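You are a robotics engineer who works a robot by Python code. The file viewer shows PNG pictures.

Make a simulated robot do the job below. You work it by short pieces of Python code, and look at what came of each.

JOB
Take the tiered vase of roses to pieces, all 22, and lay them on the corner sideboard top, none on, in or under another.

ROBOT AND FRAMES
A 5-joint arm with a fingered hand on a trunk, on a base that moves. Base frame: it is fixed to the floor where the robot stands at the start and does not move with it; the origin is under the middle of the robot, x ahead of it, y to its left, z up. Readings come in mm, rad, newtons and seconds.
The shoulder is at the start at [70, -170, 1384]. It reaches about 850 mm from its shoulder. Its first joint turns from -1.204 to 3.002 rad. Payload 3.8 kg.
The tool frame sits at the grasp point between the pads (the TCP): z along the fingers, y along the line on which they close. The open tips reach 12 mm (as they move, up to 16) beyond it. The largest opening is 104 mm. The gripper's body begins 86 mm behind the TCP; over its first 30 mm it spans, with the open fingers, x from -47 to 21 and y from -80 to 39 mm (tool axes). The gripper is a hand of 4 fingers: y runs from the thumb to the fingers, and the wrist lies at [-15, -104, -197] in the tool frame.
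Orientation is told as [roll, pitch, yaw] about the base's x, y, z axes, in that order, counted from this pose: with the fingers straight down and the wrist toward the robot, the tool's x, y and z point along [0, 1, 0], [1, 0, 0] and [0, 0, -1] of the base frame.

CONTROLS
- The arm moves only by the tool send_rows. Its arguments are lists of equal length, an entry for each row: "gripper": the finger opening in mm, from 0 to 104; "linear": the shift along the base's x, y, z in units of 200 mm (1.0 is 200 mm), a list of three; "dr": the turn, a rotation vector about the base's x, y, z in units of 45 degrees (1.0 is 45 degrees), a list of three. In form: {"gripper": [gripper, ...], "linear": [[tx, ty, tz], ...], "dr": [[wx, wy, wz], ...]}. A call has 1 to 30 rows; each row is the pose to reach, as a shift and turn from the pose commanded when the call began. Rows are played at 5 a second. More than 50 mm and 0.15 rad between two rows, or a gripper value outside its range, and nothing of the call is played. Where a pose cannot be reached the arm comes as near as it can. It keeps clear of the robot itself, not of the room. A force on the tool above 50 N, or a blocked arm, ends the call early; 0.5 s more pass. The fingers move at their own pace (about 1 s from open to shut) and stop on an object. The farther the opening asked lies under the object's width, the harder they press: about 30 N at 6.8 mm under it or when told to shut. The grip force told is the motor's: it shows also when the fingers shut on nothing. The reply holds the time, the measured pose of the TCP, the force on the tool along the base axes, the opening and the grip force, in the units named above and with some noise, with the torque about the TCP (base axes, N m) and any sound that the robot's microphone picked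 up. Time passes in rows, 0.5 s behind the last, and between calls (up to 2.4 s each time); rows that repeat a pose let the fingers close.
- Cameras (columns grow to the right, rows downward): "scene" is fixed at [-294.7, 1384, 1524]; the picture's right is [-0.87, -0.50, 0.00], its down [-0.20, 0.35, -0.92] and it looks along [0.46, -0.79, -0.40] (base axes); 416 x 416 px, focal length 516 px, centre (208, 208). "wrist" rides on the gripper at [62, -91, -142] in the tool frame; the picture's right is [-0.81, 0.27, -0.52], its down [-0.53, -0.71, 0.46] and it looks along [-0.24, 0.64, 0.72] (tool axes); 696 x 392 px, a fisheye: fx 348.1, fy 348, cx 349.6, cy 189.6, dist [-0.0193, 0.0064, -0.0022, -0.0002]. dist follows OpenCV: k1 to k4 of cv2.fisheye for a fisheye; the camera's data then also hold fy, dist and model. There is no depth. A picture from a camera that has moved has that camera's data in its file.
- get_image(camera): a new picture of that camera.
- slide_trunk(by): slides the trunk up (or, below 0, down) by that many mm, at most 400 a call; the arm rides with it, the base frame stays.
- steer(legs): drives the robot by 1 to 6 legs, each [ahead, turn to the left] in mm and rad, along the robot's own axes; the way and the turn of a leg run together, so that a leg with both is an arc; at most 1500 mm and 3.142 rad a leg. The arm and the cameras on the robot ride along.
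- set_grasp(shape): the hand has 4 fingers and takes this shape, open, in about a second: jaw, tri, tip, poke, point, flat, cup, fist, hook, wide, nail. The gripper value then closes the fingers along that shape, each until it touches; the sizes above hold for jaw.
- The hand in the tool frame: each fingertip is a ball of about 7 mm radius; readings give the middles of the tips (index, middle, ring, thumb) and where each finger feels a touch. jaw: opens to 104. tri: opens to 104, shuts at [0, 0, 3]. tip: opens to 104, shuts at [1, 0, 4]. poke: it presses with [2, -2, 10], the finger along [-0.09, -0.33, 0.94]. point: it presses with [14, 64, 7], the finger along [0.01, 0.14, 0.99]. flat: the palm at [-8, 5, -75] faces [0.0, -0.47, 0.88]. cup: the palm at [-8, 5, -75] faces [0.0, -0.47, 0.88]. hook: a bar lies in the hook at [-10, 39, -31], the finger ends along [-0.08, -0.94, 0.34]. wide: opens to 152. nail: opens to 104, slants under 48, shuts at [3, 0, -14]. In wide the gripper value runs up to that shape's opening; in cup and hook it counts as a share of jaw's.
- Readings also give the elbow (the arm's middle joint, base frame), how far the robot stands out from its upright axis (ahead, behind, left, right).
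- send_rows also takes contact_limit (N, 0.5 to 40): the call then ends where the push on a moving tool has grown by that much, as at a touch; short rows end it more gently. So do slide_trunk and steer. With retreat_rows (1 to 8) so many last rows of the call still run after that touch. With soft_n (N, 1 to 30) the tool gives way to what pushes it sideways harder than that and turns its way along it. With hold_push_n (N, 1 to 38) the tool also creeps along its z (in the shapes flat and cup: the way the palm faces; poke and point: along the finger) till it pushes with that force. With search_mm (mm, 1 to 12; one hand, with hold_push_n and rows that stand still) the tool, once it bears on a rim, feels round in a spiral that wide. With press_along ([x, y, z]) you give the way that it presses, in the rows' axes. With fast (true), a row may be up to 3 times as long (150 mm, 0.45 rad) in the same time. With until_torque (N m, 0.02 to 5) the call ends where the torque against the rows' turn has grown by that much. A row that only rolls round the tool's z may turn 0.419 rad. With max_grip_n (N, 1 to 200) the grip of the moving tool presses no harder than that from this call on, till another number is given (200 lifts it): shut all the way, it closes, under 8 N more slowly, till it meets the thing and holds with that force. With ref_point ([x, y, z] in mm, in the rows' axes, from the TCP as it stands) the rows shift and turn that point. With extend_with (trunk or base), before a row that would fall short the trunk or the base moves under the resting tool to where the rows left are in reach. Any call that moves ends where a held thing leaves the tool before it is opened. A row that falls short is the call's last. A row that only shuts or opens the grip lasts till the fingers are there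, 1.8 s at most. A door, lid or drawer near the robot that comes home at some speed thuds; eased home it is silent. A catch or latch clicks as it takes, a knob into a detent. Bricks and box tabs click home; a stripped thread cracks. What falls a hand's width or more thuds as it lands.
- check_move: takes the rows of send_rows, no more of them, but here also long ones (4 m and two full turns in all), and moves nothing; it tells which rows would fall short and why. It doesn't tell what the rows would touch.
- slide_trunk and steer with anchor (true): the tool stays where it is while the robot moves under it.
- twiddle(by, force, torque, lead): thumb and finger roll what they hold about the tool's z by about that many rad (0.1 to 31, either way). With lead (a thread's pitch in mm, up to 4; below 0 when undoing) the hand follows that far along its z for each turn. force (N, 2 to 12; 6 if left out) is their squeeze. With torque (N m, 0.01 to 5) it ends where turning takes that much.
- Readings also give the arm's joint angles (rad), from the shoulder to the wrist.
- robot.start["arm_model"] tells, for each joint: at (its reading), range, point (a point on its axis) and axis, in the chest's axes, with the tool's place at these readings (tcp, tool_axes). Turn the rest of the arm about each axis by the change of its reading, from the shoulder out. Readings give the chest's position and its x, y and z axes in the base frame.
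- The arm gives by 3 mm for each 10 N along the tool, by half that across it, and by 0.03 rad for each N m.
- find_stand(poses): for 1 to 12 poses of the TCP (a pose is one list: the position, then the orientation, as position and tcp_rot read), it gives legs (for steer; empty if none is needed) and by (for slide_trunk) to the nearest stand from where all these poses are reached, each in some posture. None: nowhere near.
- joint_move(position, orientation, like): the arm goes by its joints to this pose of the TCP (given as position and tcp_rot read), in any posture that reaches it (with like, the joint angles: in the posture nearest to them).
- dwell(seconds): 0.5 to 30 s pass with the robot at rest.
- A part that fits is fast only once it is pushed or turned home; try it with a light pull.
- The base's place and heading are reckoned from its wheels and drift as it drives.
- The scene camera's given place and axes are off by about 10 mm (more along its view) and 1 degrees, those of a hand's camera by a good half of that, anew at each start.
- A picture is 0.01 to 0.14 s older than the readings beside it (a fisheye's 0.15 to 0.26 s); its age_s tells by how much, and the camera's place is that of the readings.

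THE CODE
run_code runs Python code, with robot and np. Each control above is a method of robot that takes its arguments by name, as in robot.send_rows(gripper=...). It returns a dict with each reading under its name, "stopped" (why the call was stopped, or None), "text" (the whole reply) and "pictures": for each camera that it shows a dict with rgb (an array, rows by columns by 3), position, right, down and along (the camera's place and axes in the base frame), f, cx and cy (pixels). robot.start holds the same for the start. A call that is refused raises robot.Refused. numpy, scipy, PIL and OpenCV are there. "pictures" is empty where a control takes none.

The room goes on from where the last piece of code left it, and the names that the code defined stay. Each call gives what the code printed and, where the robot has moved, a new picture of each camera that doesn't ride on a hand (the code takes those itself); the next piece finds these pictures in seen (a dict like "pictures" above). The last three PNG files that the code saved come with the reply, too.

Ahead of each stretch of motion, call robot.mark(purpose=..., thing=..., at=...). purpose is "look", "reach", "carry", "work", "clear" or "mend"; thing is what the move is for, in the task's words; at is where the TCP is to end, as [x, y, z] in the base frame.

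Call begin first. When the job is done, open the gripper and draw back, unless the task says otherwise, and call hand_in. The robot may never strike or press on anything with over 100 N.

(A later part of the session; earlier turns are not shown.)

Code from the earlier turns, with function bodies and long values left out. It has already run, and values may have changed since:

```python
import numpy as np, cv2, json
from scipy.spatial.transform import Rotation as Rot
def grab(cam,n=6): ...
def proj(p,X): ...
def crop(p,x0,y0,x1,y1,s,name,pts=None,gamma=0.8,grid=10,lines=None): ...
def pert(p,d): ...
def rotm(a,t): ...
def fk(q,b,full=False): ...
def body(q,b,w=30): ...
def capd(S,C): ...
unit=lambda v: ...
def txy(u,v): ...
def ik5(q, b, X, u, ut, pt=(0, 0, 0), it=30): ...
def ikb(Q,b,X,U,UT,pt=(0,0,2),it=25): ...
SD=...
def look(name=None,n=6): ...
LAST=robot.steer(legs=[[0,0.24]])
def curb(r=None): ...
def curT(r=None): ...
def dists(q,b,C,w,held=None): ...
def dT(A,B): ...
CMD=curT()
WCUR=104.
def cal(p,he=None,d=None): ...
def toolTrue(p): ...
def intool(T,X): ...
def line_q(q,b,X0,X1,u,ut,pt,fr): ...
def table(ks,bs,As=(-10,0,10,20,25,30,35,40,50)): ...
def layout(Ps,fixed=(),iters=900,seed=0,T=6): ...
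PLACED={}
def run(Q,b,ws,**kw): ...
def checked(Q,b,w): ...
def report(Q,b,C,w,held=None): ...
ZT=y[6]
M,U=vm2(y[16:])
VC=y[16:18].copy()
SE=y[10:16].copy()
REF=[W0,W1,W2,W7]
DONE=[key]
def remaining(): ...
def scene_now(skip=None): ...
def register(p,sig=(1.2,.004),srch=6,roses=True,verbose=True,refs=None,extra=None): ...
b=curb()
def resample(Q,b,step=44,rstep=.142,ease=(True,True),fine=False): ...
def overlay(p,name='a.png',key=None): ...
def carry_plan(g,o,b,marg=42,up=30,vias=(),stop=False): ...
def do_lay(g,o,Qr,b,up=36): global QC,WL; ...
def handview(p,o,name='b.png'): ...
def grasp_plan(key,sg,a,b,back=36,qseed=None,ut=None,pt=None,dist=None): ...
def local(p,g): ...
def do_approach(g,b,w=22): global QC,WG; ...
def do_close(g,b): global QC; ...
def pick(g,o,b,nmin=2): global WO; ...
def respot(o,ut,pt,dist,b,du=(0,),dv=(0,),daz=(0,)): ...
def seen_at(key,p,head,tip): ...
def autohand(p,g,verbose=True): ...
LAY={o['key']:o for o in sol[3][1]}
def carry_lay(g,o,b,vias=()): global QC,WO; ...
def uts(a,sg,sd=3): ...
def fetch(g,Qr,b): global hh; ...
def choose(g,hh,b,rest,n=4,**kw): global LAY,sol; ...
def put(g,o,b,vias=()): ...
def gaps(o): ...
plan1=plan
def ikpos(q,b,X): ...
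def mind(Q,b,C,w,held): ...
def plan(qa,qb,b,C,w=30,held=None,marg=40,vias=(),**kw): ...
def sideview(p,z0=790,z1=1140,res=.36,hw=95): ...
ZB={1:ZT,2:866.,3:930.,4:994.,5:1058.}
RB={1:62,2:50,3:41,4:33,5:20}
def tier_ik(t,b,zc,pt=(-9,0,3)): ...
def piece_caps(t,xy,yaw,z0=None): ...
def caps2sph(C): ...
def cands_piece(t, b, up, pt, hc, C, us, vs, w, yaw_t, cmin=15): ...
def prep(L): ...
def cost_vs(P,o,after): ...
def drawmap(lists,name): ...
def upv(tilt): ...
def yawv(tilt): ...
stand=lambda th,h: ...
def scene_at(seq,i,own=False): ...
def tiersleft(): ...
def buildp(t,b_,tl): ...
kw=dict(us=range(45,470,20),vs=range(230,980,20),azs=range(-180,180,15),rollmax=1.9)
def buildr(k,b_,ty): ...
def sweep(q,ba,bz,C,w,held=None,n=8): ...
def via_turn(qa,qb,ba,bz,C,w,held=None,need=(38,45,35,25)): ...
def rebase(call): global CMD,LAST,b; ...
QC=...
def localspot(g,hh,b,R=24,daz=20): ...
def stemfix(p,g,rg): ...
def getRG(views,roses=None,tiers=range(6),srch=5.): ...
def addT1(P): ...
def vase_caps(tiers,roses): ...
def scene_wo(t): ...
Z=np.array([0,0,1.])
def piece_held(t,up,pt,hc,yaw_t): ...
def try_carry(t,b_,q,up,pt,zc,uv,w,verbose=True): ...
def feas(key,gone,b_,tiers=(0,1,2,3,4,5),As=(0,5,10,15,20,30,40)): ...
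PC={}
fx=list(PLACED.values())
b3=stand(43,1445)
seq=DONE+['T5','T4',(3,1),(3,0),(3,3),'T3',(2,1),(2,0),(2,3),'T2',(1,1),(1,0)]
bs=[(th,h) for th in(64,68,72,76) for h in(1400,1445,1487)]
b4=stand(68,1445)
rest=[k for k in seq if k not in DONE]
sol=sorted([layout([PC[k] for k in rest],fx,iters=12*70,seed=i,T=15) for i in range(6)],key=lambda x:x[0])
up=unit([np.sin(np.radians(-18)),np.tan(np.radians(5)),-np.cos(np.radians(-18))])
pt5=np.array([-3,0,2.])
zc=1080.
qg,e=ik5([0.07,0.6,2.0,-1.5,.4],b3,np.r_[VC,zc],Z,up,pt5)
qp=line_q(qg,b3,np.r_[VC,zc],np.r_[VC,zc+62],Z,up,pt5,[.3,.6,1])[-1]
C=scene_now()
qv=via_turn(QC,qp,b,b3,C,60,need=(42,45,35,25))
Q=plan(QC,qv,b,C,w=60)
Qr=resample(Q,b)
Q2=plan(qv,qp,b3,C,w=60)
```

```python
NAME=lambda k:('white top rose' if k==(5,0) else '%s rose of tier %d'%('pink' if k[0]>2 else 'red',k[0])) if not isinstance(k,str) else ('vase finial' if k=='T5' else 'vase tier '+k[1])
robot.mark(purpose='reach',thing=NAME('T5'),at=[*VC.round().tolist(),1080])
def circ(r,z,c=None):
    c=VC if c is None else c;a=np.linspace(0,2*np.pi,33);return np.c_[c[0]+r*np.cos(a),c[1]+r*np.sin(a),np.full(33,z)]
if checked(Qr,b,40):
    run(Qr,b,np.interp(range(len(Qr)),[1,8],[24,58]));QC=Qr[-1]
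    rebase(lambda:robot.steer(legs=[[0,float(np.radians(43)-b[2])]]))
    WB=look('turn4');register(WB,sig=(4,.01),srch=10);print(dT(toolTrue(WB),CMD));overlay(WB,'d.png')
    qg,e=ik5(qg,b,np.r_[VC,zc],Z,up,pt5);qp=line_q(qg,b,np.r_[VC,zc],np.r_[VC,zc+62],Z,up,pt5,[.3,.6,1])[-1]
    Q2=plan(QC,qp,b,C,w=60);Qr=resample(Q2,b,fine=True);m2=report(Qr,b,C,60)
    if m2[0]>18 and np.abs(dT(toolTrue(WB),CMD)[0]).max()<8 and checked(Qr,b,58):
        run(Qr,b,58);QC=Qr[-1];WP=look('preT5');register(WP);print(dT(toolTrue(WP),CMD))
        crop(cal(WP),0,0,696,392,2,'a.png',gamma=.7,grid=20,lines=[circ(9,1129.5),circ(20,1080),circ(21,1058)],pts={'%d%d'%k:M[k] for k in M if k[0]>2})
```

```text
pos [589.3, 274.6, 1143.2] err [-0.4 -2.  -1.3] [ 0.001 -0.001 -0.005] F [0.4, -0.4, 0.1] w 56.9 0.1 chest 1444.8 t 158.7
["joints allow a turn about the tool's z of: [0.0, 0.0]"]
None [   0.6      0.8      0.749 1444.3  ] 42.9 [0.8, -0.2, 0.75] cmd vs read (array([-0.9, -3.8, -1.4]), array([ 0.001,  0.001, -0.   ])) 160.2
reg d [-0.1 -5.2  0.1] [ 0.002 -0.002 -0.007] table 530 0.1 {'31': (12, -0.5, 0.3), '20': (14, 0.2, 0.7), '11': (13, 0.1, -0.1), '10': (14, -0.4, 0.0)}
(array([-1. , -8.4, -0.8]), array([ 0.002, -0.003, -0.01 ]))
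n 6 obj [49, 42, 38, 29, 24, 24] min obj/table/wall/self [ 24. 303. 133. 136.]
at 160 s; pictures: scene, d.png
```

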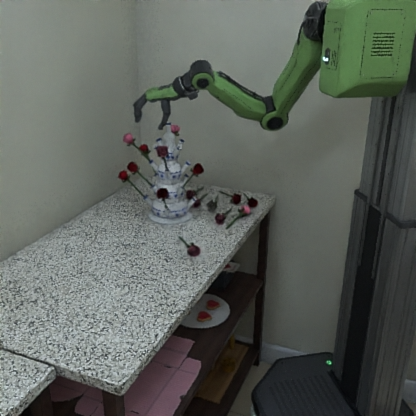

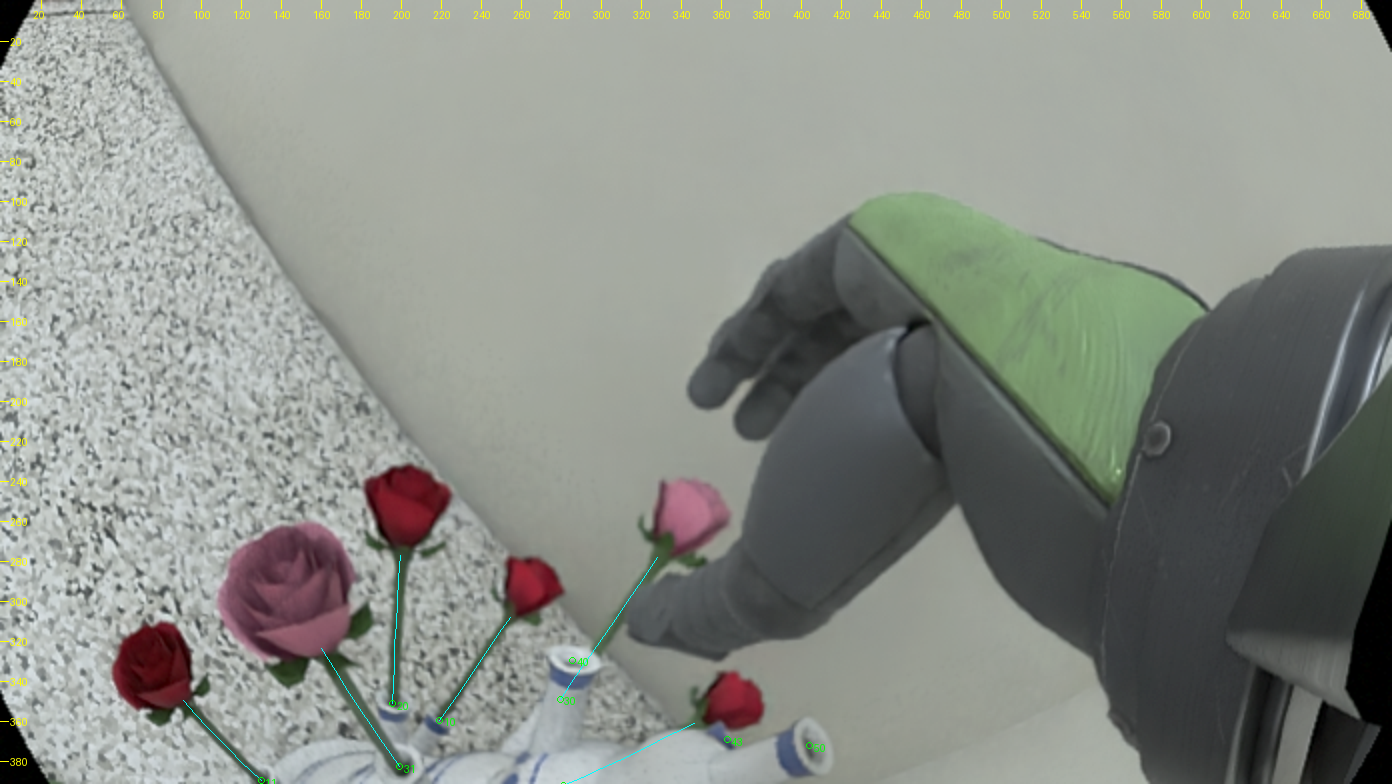

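```python
DBT=np.eye(4)
def planar(yaw,t):
    T=np.eye(4);T[:3,:3]=rotm([0,0,1],yaw);T[:2,3]=t;return T
def torows(Ts,ws,T0_):
    Ri=DBT[:3,:3].T
    return dict(gripper=[float(x) for x in ws],linear=[(Ri@(T[:3,3]-T0_[:3,3])/200).tolist() for T in Ts],dr=[(Ri@Rot.from_matrix(T[:3,:3]@T0_[:3,:3].T).as_rotvec()/(np.pi/4)).tolist() for T in Ts])
_look=look
def look(name=None,n=6):
    p=_look(name,n);p['position']=DBT[:3,:3]@p['position']+DBT[:3,3]
    for k in('right','down','along'):p[k]=DBT[:3,:3]@p[k]
    return p
_curT=curT;_curb=curb
def curT(r=None): return DBT@_curT(r)
def curb(r=None):
    x=_curb(r);return np.r_[DBT[:2,:2]@x[:2]+DBT[:2,3],x[2]+np.arctan2(DBT[1,0],DBT[0,0]),x[3]]
def relocate(p):
    global DBT,b,CMD
    yaw=.8*p['d'][5];t=p['position'][:2]+p['d'][:2]-rotm([0,0,1],yaw)[:2,:2]@p['position'][:2];DBT=planar(yaw,t)@DBT
    Tt_=toolTrue(p);dp,dr=dT(Tt_,CMD);yaw=.7*dr[2];t=Tt_[:2,3]-rotm([0,0,1],yaw)[:2,:2]@CMD[:2,3];Dm=planar(yaw,t)
    CMD=Dm@CMD;b=np.r_[Dm[:2,:2]@b[:2]+t,b[2]+yaw,b[3]];print('DBT',DBT[:2,3],np.arctan2(DBT[1,0],DBT[0,0]).round(4),'b',b,dT(CMD,fk(QC,b)))
relocate(WB);REF.append(WB)
qg,e=ik5(qg,b,np.r_[VC,zc],Z,up,pt5);qp=line_q(qg,b,np.r_[VC,zc],np.r_[VC,zc+62],Z,up,pt5,[.3,.6,1])[-1]
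Q2=plan(QC,qp,b,C,w=60);Qr=resample(Q2,b,fine=True);m2=report(Qr,b,C,60)
if m2[0]>18 and checked(Qr,b,58):
    run(Qr,b,58);QC=Qr[-1];WP=look('preT5');register(WP);print(dT(toolTrue(WP),CMD))
    crop(cal(WP),0,0,696,392,2,'a.png',gamma=.7,grid=20,lines=[circ(9,1129.5),circ(20,1080),circ(21,1058)],pts={'%d%d'%k:M[k] for k in M if k[0]>2})
```

```text
DBT [-0.866 -2.472] -0.0056 b [  -1.214   -3.061    0.742 1444.3  ] (array([ 0., -0.,  0.]), array([ 0., -0., -0.]))
n 6 obj [44, 40, 38, 29, 24, 24] min obj/table/wall/self [ 24. 303. 134. 135.]
pos [623.4, 34.4, 1142.5] err [-0.7 -1.3 -0.5] [ 0.     0.    -0.001] F [0.9, -0.5, -0.6] w 57.2 0.0 chest 1443.1 t 161.9
["joints allow a turn about the tool's z of: [0.0, 0.0]"]
reg d [ 0.2  1.1 -0.2] [ 0.001 -0.001 -0.002] table 434 0.09 {'31': (13, -0.4, 0.6), '30': (11, 0.4, 0.9), '33': (6, 1.4, 0.9), '21': (12, -0.2, -0.1), '20': (14, 0.3, 0.8), '11': (13, 0.2, 0.1), '10': (14, -0.3, -0.4)}
(array([-0.2,  1.8, -0. ]), array([ 0.   , -0.005, -0.001]))
at 162 s; pictures: scene, a.png
```

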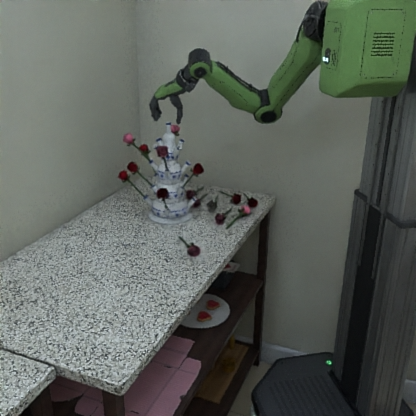

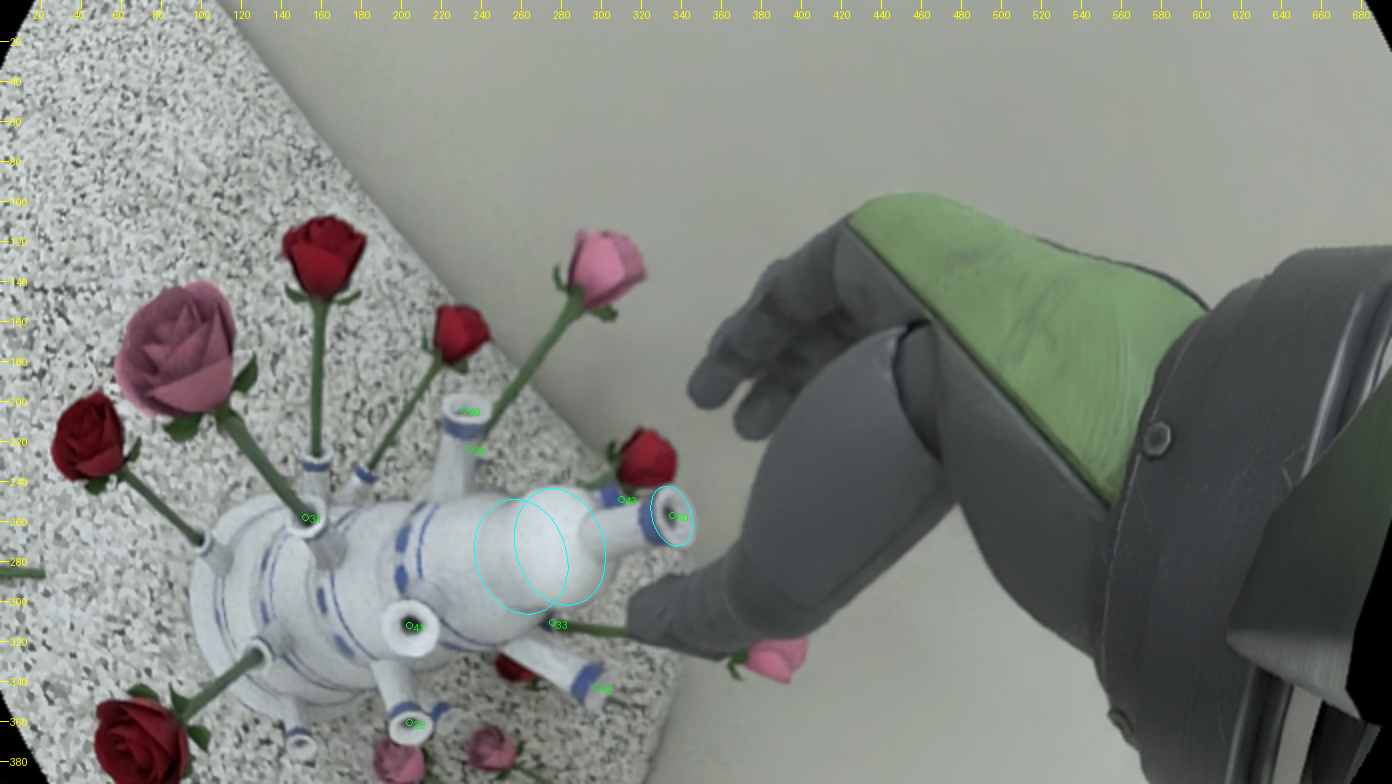

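```python
def approach_piece(t,zc,up,pt,w,c=None):
    global QC,WG,G
    c=VC if c is None else c;E=np.linalg.inv(CMD)@toolTrue(WP);ptE=E[:3,:3]@pt+E[:3,3];upE=E[:3,:3]@up;X0=CMD[:3,:3]@ptE+CMD[:3,3];X=np.r_[c,zc]
    Qa=line_q(QC,b,np.r_[c,X0[2]],X,Z,upE,ptE,[.18,.45,.72,.9,.98,1]);report(Qa,b,scene_wo(t),w)
    run(Qa,b,w);QC=Qa[-1];WG=look('atT%d'%t);WG['d']=WP['d'].copy();register(WG);err=intool(toolTrue(WG),X)[0]-pt;print('off',err.round(1),LAST.get('touch'))
    G=dict(t=t,X=X,ptE=ptE,upE=upE,up=up,pt=pt,hc=zc-ZB[t]);return err
err=approach_piece(5,1077.5,up,pt5,56)
crop(cal(WG),200,100,520,380,4,'c.png',gamma=.7,lines=[circ(9,1129.5),circ(20,1080),circ(21,1058)])
if np.abs(err).max()<3 and not LAST.get('touch'):
    run([QC,QC],b,[42,28],max_grip_n=8);print(LAST['fingertips']);WH=look('heldT5');crop(cal(WH),200,100,520,380,4,'b.png',gamma=.7)
```

```text
n 6 obj [59, 43, 30, 21, 17, 16] min obj/table/wall/self [ 16. 265. 116. 145.]
pos [623.6, 32.6, 1077.0] err [-0.5 -1.2 -1.5] [-0.003  0.001  0.001] F [-0.1, -0.2, 0.1] w 56.6 0.1 chest 1443.1 t 163.5
["joints allow a turn about the tool's z of: [0.0, 0.0]"]
reg d [-0.5  0.7 -0.5] [-0.001 -0.004 -0.   ] table 372 0.12 {'31': (14, -0.5, 0.4), '30': (8, 1.1, 1.2), '21': (11, 0.1, -0.5), '20': (14, 0.4, 1.0), '11': (13, 0.2, 0.3), '10': (14, -0.6, -0.4)}
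off [ 0.9  0.6 -0.6] None
pos [623.8, 32.5, 1077.0] err [-0.3 -1.3 -1.5] [-0.003  0.001  0.001] F [-0.5, -1.0, -0.9] w 37.1 5.7 chest 1443.1 t 165.2
['mean force: [-0.27, -0.13, 0.12]', 'touch: [[3.6, 19.9, 3.3], [-10.2, 21.1, 3.8], -, [-0.2, -21.9, 2.4]]', "joints allow a turn about the tool's z of: [0.0, 0.0]"]
[[5.8, 23.7, 3.9], [-11.6, 25.8, 3.5], [-28.3, 20.2, 1.1], [0.3, -26.6, 2.8]]
at 165 s; pictures: scene, c.png, b.png
```

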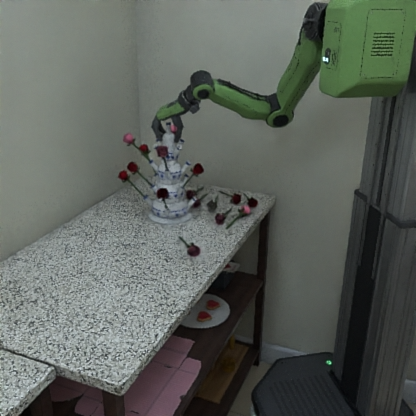

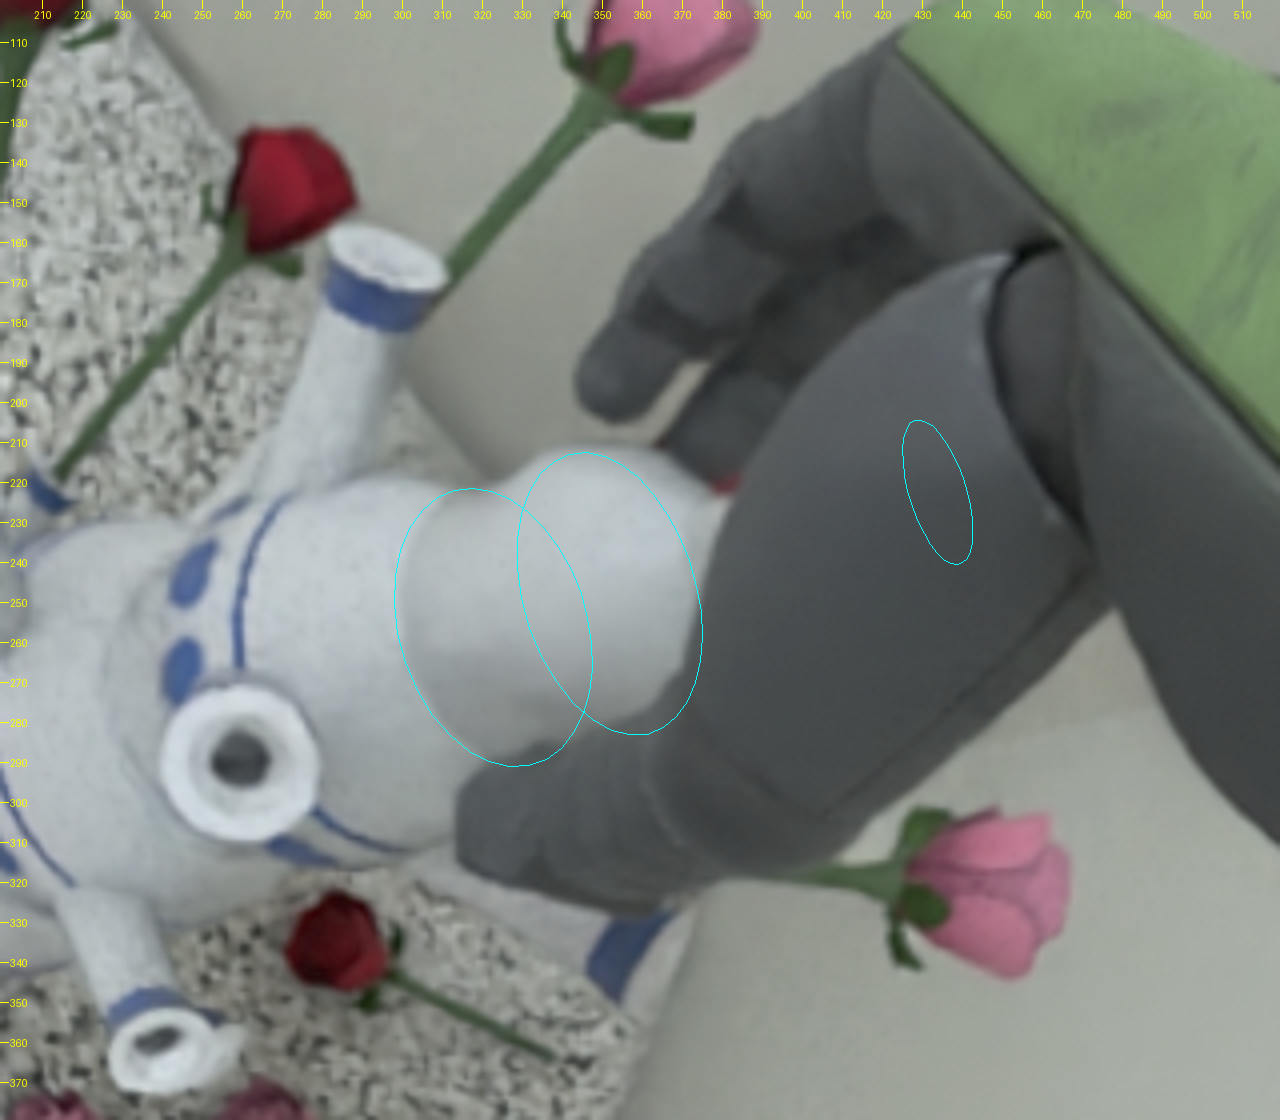

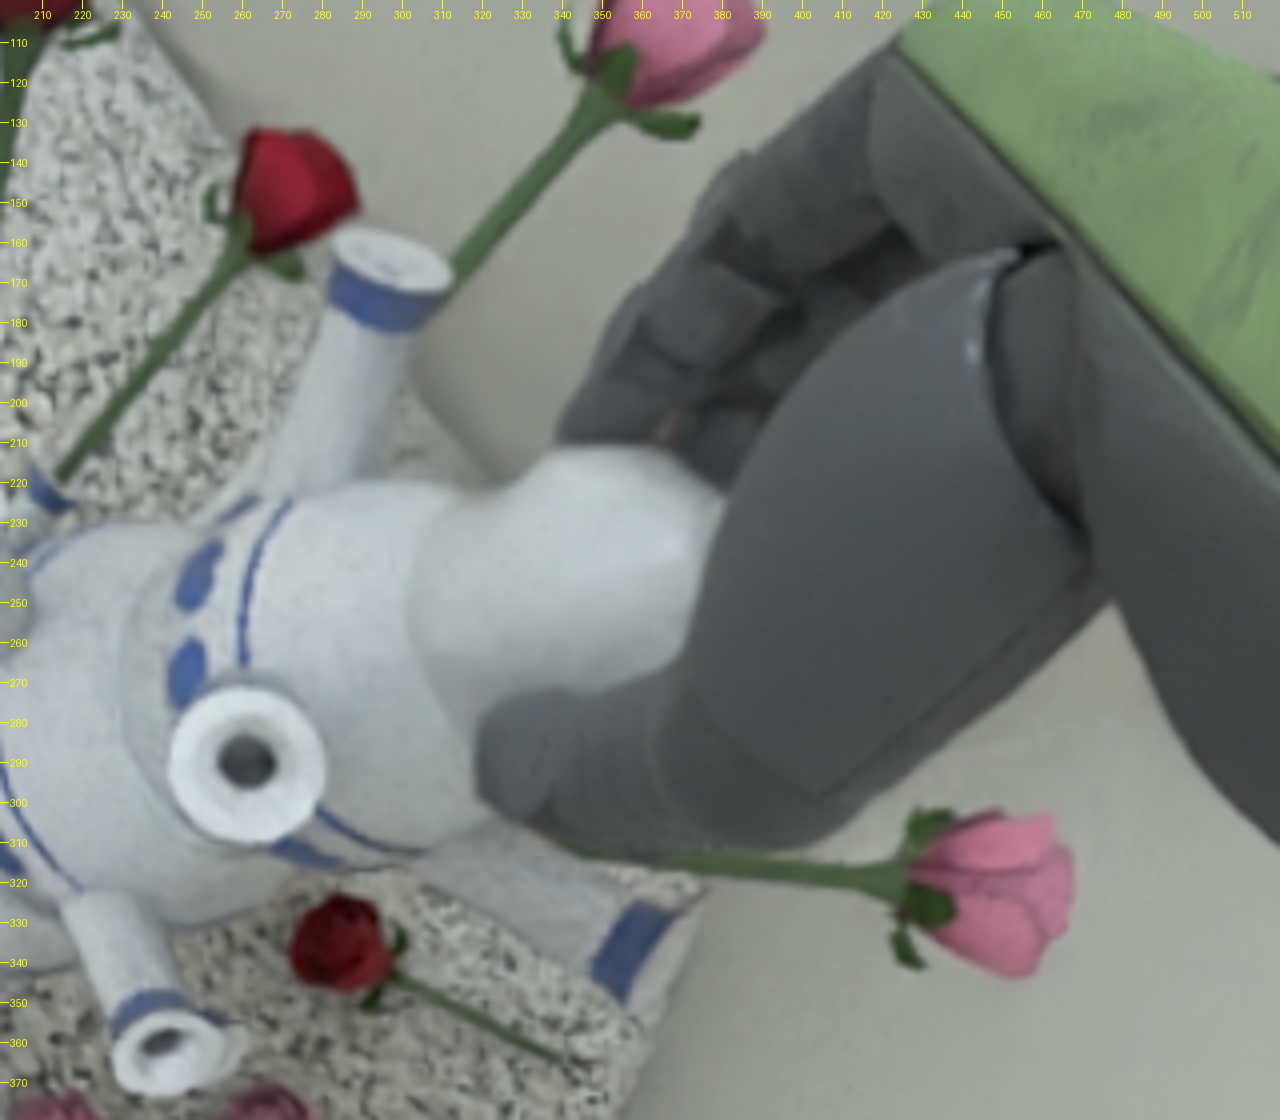

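```python
import inspect
print(b, QC, G, WCUR)
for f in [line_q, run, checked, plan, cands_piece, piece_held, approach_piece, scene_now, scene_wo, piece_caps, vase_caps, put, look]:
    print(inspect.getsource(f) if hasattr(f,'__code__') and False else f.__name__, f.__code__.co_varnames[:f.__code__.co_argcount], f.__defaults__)
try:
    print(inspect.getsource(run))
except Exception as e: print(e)
print(DONE); print(PLACED.keys())
p=look('w.png')
```

```text
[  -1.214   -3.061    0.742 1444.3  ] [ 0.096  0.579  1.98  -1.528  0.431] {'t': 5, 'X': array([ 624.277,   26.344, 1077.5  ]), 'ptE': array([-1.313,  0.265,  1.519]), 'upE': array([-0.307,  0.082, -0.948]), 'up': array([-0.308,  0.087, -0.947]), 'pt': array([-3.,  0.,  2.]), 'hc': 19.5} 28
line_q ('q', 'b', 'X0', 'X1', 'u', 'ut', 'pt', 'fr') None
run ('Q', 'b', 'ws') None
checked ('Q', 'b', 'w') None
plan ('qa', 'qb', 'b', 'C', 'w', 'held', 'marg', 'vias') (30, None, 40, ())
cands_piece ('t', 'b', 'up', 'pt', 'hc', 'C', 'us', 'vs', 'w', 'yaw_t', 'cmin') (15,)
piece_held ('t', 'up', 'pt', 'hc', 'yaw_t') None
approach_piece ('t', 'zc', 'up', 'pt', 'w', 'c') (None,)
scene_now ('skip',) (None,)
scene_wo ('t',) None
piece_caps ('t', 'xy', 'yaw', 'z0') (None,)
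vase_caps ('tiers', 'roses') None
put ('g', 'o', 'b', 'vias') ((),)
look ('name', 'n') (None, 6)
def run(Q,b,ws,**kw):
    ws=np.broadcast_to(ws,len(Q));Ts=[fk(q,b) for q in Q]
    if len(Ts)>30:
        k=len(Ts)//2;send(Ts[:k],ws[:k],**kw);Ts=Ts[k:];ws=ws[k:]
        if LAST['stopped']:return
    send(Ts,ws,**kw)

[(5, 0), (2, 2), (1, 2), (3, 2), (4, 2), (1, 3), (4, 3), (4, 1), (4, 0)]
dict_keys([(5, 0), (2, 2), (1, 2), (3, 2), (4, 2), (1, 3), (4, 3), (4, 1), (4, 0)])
at 165 s; pictures: none, as the robot has not moved
```

View /tmp/w.png

```text
The path /tmp/w.png does not exist. Please provide a valid path.
```

```python
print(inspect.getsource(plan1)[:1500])
p=look('T5held');p['d']=WG['d'].copy();crop(cal(p),0,0,696,392,2,'a.png',gamma=.7,grid=20)
print({k:(v['g'].round(),) for k,v in LAY.items() if k not in DONE})
drawmap([('now',list(PLACED.values())+[LAY[k] for k in seq if k not in DONE])],'m.png')
print(LAST['text'])
```

```text
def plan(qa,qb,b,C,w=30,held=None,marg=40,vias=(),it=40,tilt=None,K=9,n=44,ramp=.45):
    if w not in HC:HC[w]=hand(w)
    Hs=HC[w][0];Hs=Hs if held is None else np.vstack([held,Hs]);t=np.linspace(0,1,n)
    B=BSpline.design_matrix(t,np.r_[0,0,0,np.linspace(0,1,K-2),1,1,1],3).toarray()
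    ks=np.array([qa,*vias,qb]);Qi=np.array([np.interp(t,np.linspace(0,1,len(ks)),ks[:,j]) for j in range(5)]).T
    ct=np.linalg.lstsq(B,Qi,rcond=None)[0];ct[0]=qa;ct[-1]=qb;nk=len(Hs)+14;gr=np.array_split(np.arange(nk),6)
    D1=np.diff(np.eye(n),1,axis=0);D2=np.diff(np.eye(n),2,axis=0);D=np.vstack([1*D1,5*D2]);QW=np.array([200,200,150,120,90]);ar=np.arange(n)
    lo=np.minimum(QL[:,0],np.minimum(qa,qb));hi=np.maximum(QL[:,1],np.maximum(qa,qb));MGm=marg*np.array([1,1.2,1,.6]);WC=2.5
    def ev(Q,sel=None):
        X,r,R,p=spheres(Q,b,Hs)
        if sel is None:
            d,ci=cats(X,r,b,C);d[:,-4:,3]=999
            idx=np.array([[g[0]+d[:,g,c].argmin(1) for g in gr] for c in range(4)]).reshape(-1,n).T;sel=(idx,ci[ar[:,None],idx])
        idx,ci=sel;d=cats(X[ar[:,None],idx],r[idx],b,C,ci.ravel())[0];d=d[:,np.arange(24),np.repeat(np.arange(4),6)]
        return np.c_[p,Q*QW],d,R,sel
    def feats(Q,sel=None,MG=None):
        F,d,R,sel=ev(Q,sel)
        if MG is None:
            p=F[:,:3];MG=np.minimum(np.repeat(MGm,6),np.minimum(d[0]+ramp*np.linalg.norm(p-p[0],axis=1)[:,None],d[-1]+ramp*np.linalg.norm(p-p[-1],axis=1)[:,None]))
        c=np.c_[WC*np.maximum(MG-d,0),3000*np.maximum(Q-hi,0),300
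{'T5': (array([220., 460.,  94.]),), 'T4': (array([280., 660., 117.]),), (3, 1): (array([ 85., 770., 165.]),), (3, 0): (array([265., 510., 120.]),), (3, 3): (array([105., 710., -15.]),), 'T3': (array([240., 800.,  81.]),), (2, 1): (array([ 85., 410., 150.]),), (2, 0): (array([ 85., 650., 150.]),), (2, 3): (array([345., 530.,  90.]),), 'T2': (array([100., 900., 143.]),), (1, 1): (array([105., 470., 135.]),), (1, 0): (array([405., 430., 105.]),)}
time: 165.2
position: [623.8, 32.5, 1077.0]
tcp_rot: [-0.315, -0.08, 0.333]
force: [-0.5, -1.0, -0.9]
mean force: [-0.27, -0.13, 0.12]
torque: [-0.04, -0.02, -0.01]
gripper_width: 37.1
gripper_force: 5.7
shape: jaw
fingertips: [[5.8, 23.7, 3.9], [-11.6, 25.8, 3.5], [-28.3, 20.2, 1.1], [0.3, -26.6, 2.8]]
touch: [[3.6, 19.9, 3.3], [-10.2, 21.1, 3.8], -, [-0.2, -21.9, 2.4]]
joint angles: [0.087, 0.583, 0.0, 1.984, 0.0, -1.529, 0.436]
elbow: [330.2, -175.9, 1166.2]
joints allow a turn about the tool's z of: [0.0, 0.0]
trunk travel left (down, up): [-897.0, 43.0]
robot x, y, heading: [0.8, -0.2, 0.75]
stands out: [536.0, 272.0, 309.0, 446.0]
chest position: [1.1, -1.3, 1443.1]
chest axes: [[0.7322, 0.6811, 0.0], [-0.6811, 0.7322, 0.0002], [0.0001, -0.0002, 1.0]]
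at 165 s; pictures: a.png, m.png
```

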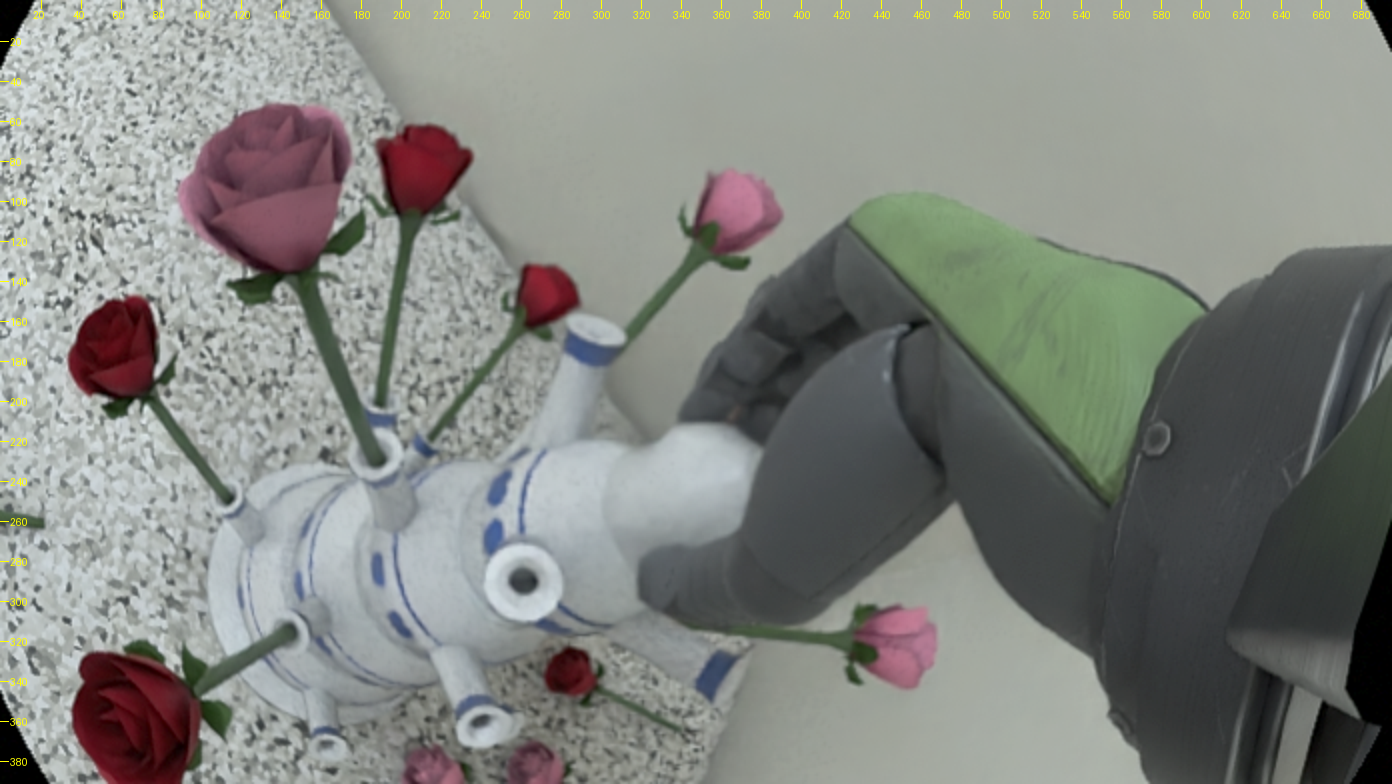

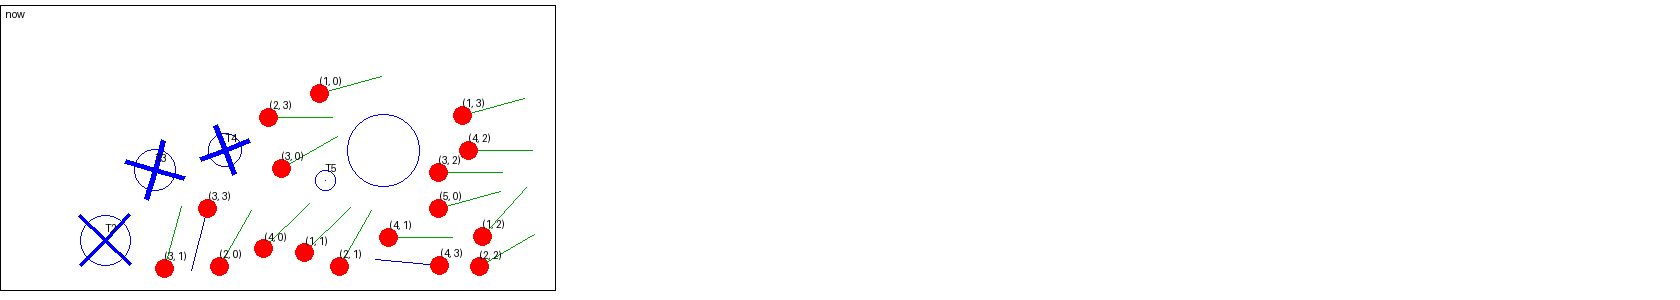

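```python
L=42
Ql=line_q(QC,b,G['X'],G['X']+[0,0,L],Z,G['upE'],G['ptE'],[.07,.25,.5,.78,1])
report(Ql,b,scene_wo(5),28); print(checked(Ql,b,28))
robot.mark(purpose='carry',thing='finial (top piece of the vase)',at=[*txy(270,560)[:2],ZT+20])
run(Ql,b,28);QC=Ql[-1]
print(LAST['touch'],LAST['force'])
WO=look('T5out');WO['d']=WG['d'].copy();crop(cal(WO),200,120,480,392,4,'a.png',gamma=.8,grid=20)
S=grab('scene')
```

```text
n 5 obj [12, 19, 29, 41, 50] min obj/table/wall/self [ 12. 269. 117. 145.]
True
pos [623.0, 33.9, 1118.7] err [-1.2  0.  -1.8] [-0.001 -0.002  0.002] F [0.6, -0.8, -1.2] w 36.2 8.1 chest 1443.1 t 166.5
['touch: [[3.9, 18.7, 3.1], [-9.8, 21.7, 4.2], -, [-1.5, -21.2, 1.8]]', "joints allow a turn about the tool's z of: [0.0, 0.0]"]
[[3.9, 18.7, 3.1], [-9.8, 21.7, 4.2], None, [-1.5, -21.2, 1.8]] [0.6, -0.8, -1.2]
at 167 s; pictures: scene, a.png
```

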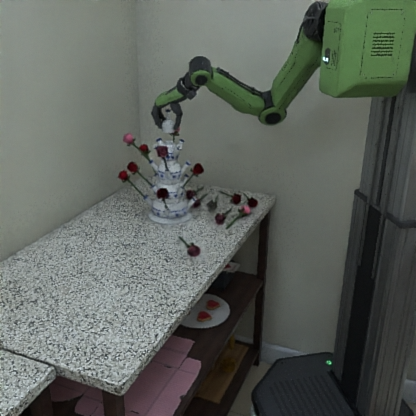

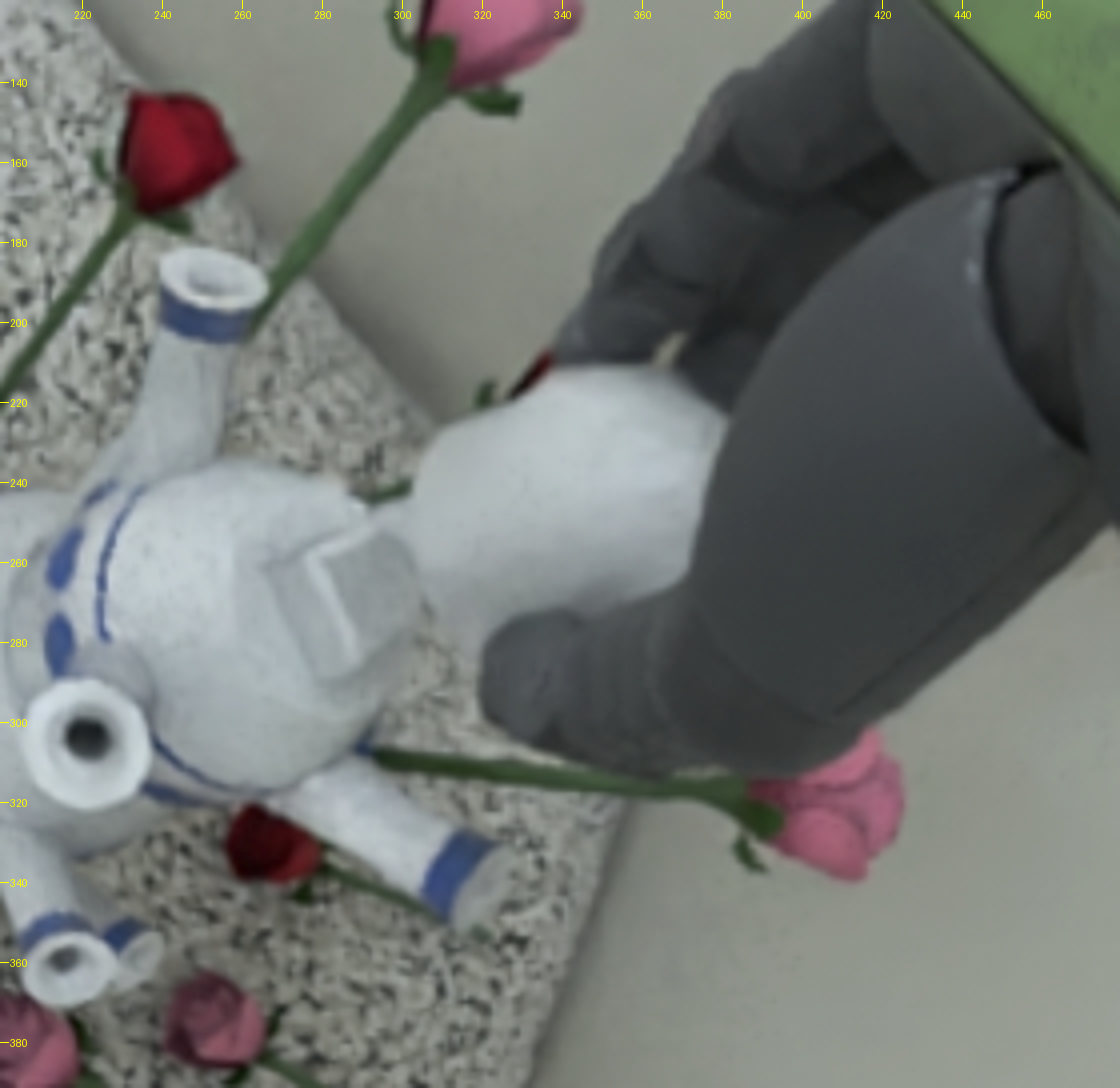

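```python
Sc=pert(S,SE)
c0=proj(Sc,np.r_[VC,1100])[0].astype(int)
crop(Sc,c0[0]-35,c0[1]-35,c0[0]+35,c0[1]+45,12,'b.png',gamma=.8,lines=[circ(16,1100,VC),circ(20,1120,VC),circ(21,1058,VC),np.array([[*VC,1058],[*VC,1166]])])
Sc2=dict(Sc);crop(Sc,c0[0]-35,c0[1]-35,c0[0]+35,c0[1]+45,12,'c.png',gamma=.8)
register(WO)
crop(cal(WO),200,160,440,360,5,'a.png',gamma=.8,grid=20,lines=[circ(16,1100,VC),circ(20,1120,VC),circ(21,1058,VC),np.array([[*VC,1058],[*VC,1166]])])
```

```text
reg d [-0.5  1.7  0.8] [ 0.001 -0.001  0.002] table 418 0.1 {'31': (13, -0.4, 0.4), '30': (10, 0.6, 0.7), '33': (14, 1.1, 0.5), '21': (12, -0.1, 0.6), '20': (14, 0.2, 0.8), '11': (13, 0.3, 0.4), '10': (14, -0.5, -0.2)}
at 167 s; pictures: b.png, c.png, a.png
```

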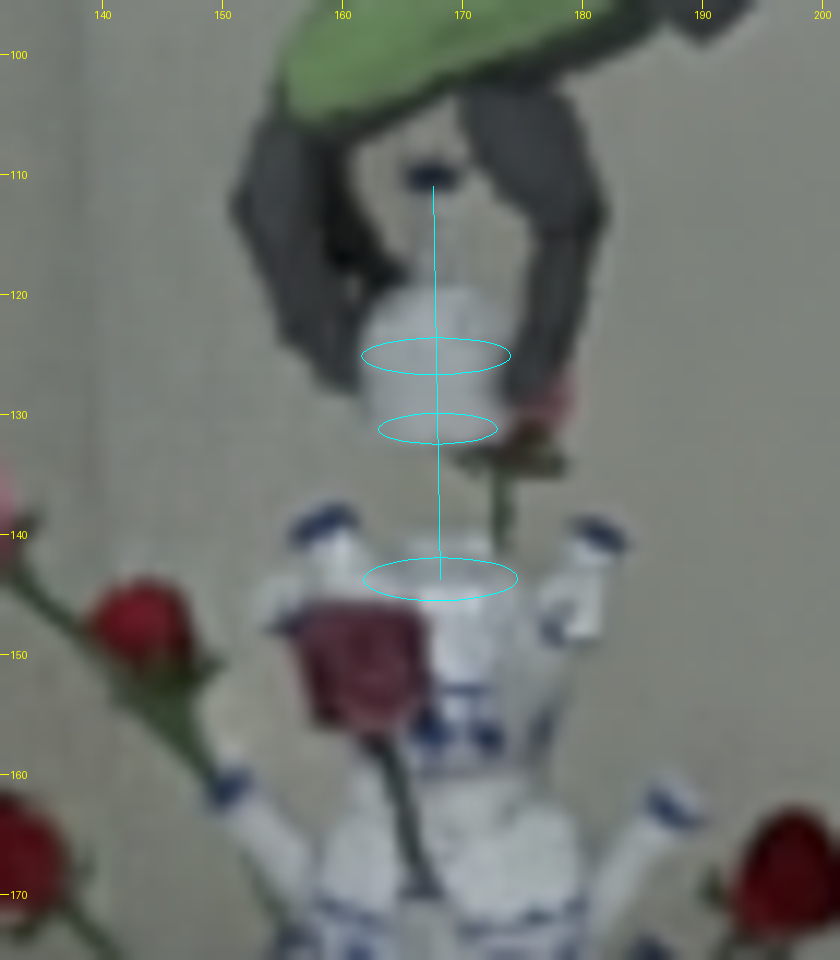

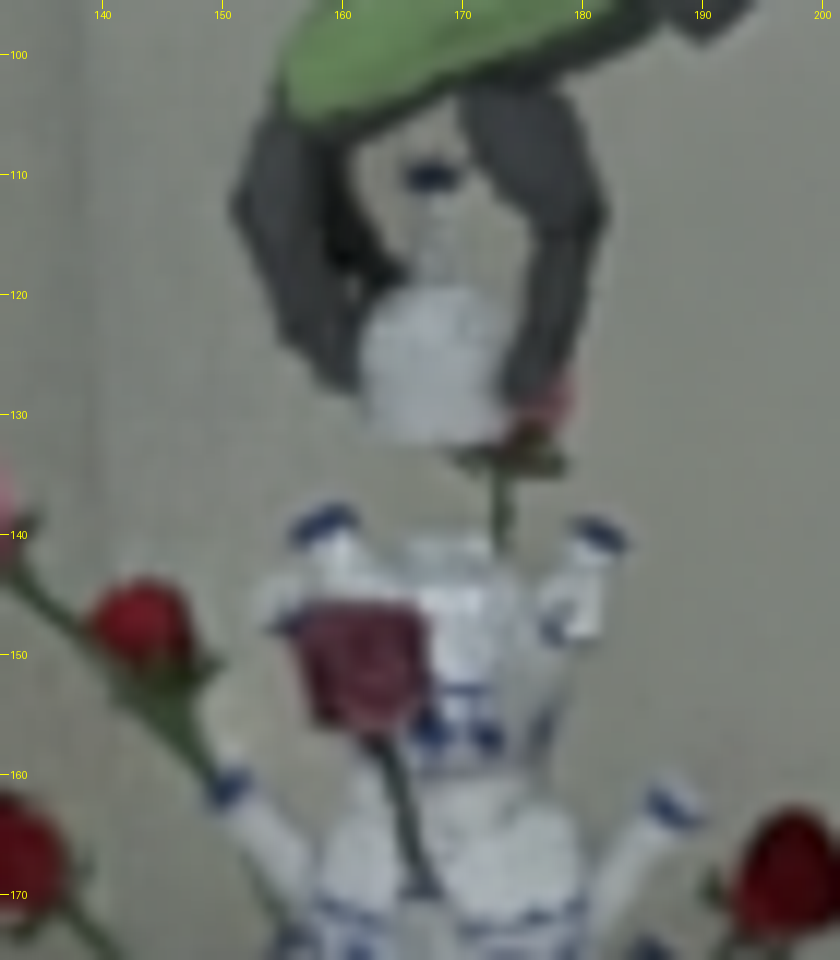

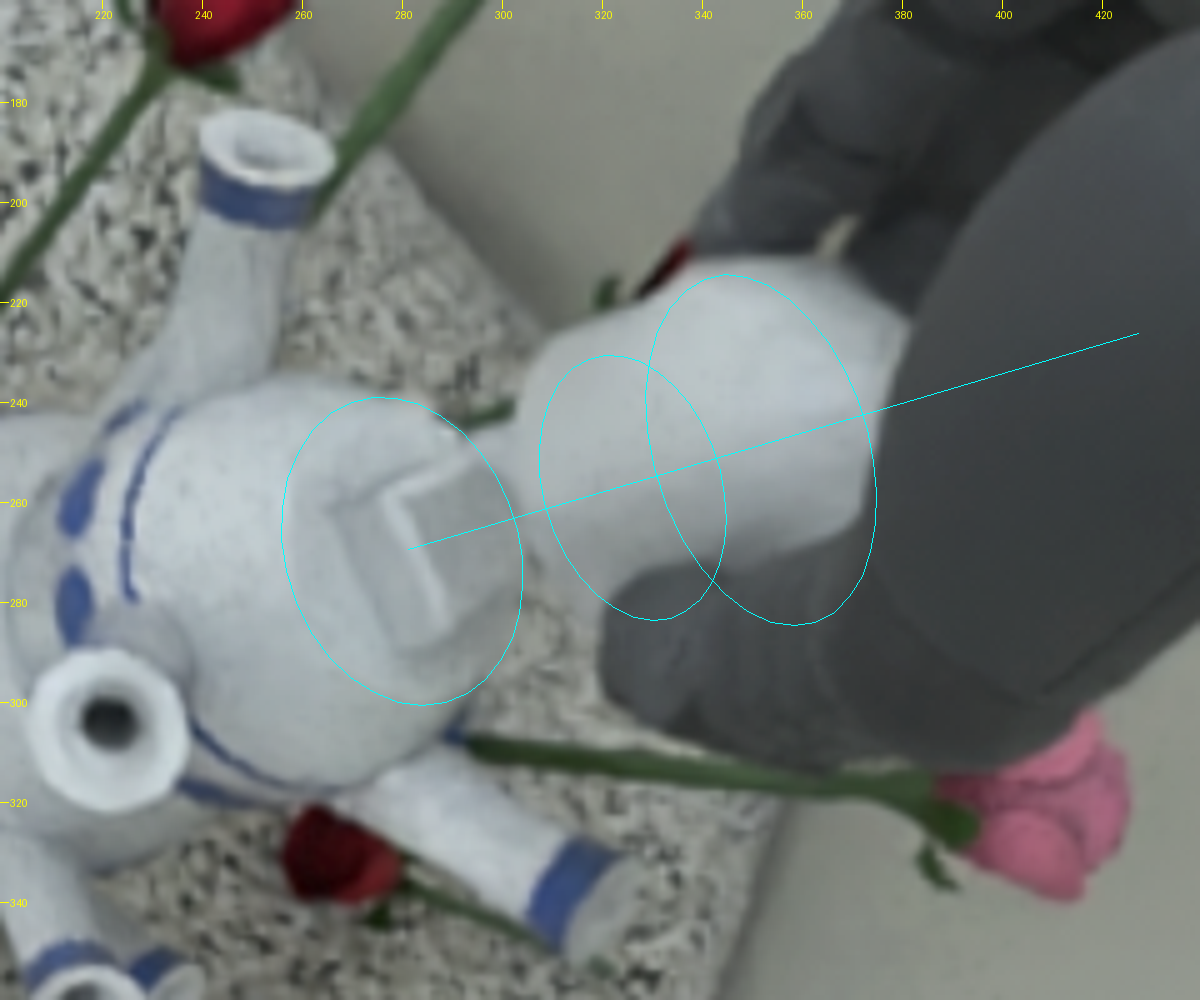

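```python
DONE.append('T5');print(tiersleft(),remaining())
C=scene_now()
yt=yawv(-18)
L5=cands_piece(5,b,G['up'],G['pt'],G['hc'],C,np.arange(60,520,20),np.arange(40,1100,20),40,yt)
print(len(L5))
drawmap([('T5',L5),('now',list(PLACED.values())+[LAY[k] for k in seq if k not in DONE])],'m.png')
print(seq)
```

```text
[0, 1, 2, 3, 4] [(3, 1), (3, 0), (3, 3), (2, 1), (2, 0), (2, 3), (1, 1), (1, 0)]
45
[(5, 0), (2, 2), (1, 2), (3, 2), (4, 2), (1, 3), (4, 3), (4, 1), (4, 0), 'T5', 'T4', (3, 1), (3, 0), (3, 3), 'T3', (2, 1), (2, 0), (2, 3), 'T2', (1, 1), (1, 0)]
at 167 s; pictures: m.png
```

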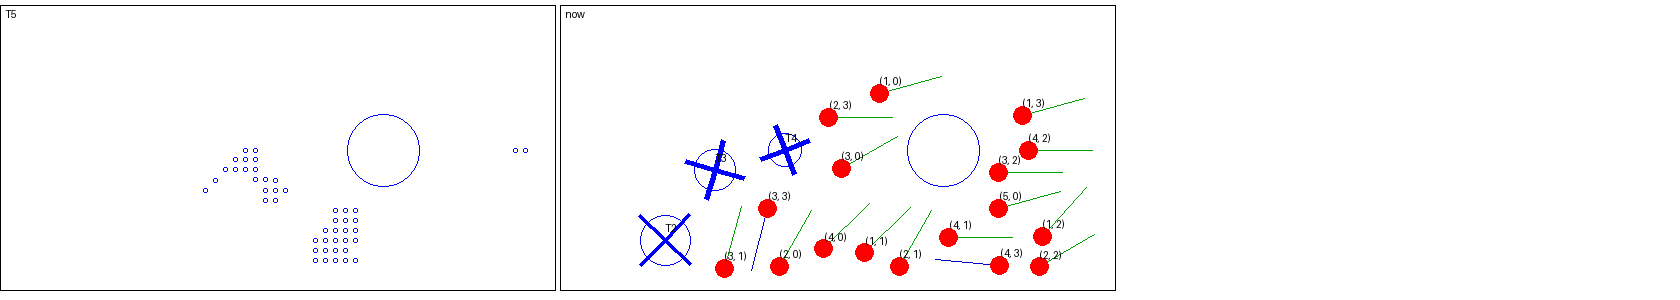

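```python
L5=cands_piece(5,b,G['up'],G['pt'],G['hc'],C,np.arange(60,330,10),np.arange(380,800,10),40,yt,cmin=18)
print(len(L5));PC['T5']=prep(L5)
rest=['T5']+[k for k in seq if k not in DONE]
for k in rest:addT1(PC[k])
print({k:len(PC[k]['L']) for k in rest})
res=[layout([PC[k] for k in rest],list(PLACED.values()),iters=900,seed=s_) for s_ in range(6)]
res.sort(key=lambda x:x[0])
for t_,Ls in res:
    for k,o in zip(rest,Ls):o['key']=k
drawmap([(round(t_,1),list(PLACED.values())+Ls) for t_,Ls in res],'m.png')
print([ (round(t_,1),Ls[0]['g'].round(),round(Ls[0]['c'])) for t_,Ls in res])
```

```text
143
{'T5': 143, 'T4': 103, (3, 1): 541, (3, 0): 541, (3, 3): 528, 'T3': 251, (2, 1): 1131, (2, 0): 1136, (2, 3): 1136, 'T2': 259, (1, 1): 1441, (1, 0): 1453}
[(np.float64(35.7), array([180., 570., 110.]), 19), (np.float64(37.5), array([190., 570., 109.]), 19), (np.float64(39.6), array([180., 570., 110.]), 19), (np.float64(54.8), array([150., 440., 101.]), 19), (np.float64(63.8), array([ 60., 430., 106.]), 19), (np.float64(64.0), array([ 60., 410., 105.]), 19)]
at 167 s; pictures: m.png
```

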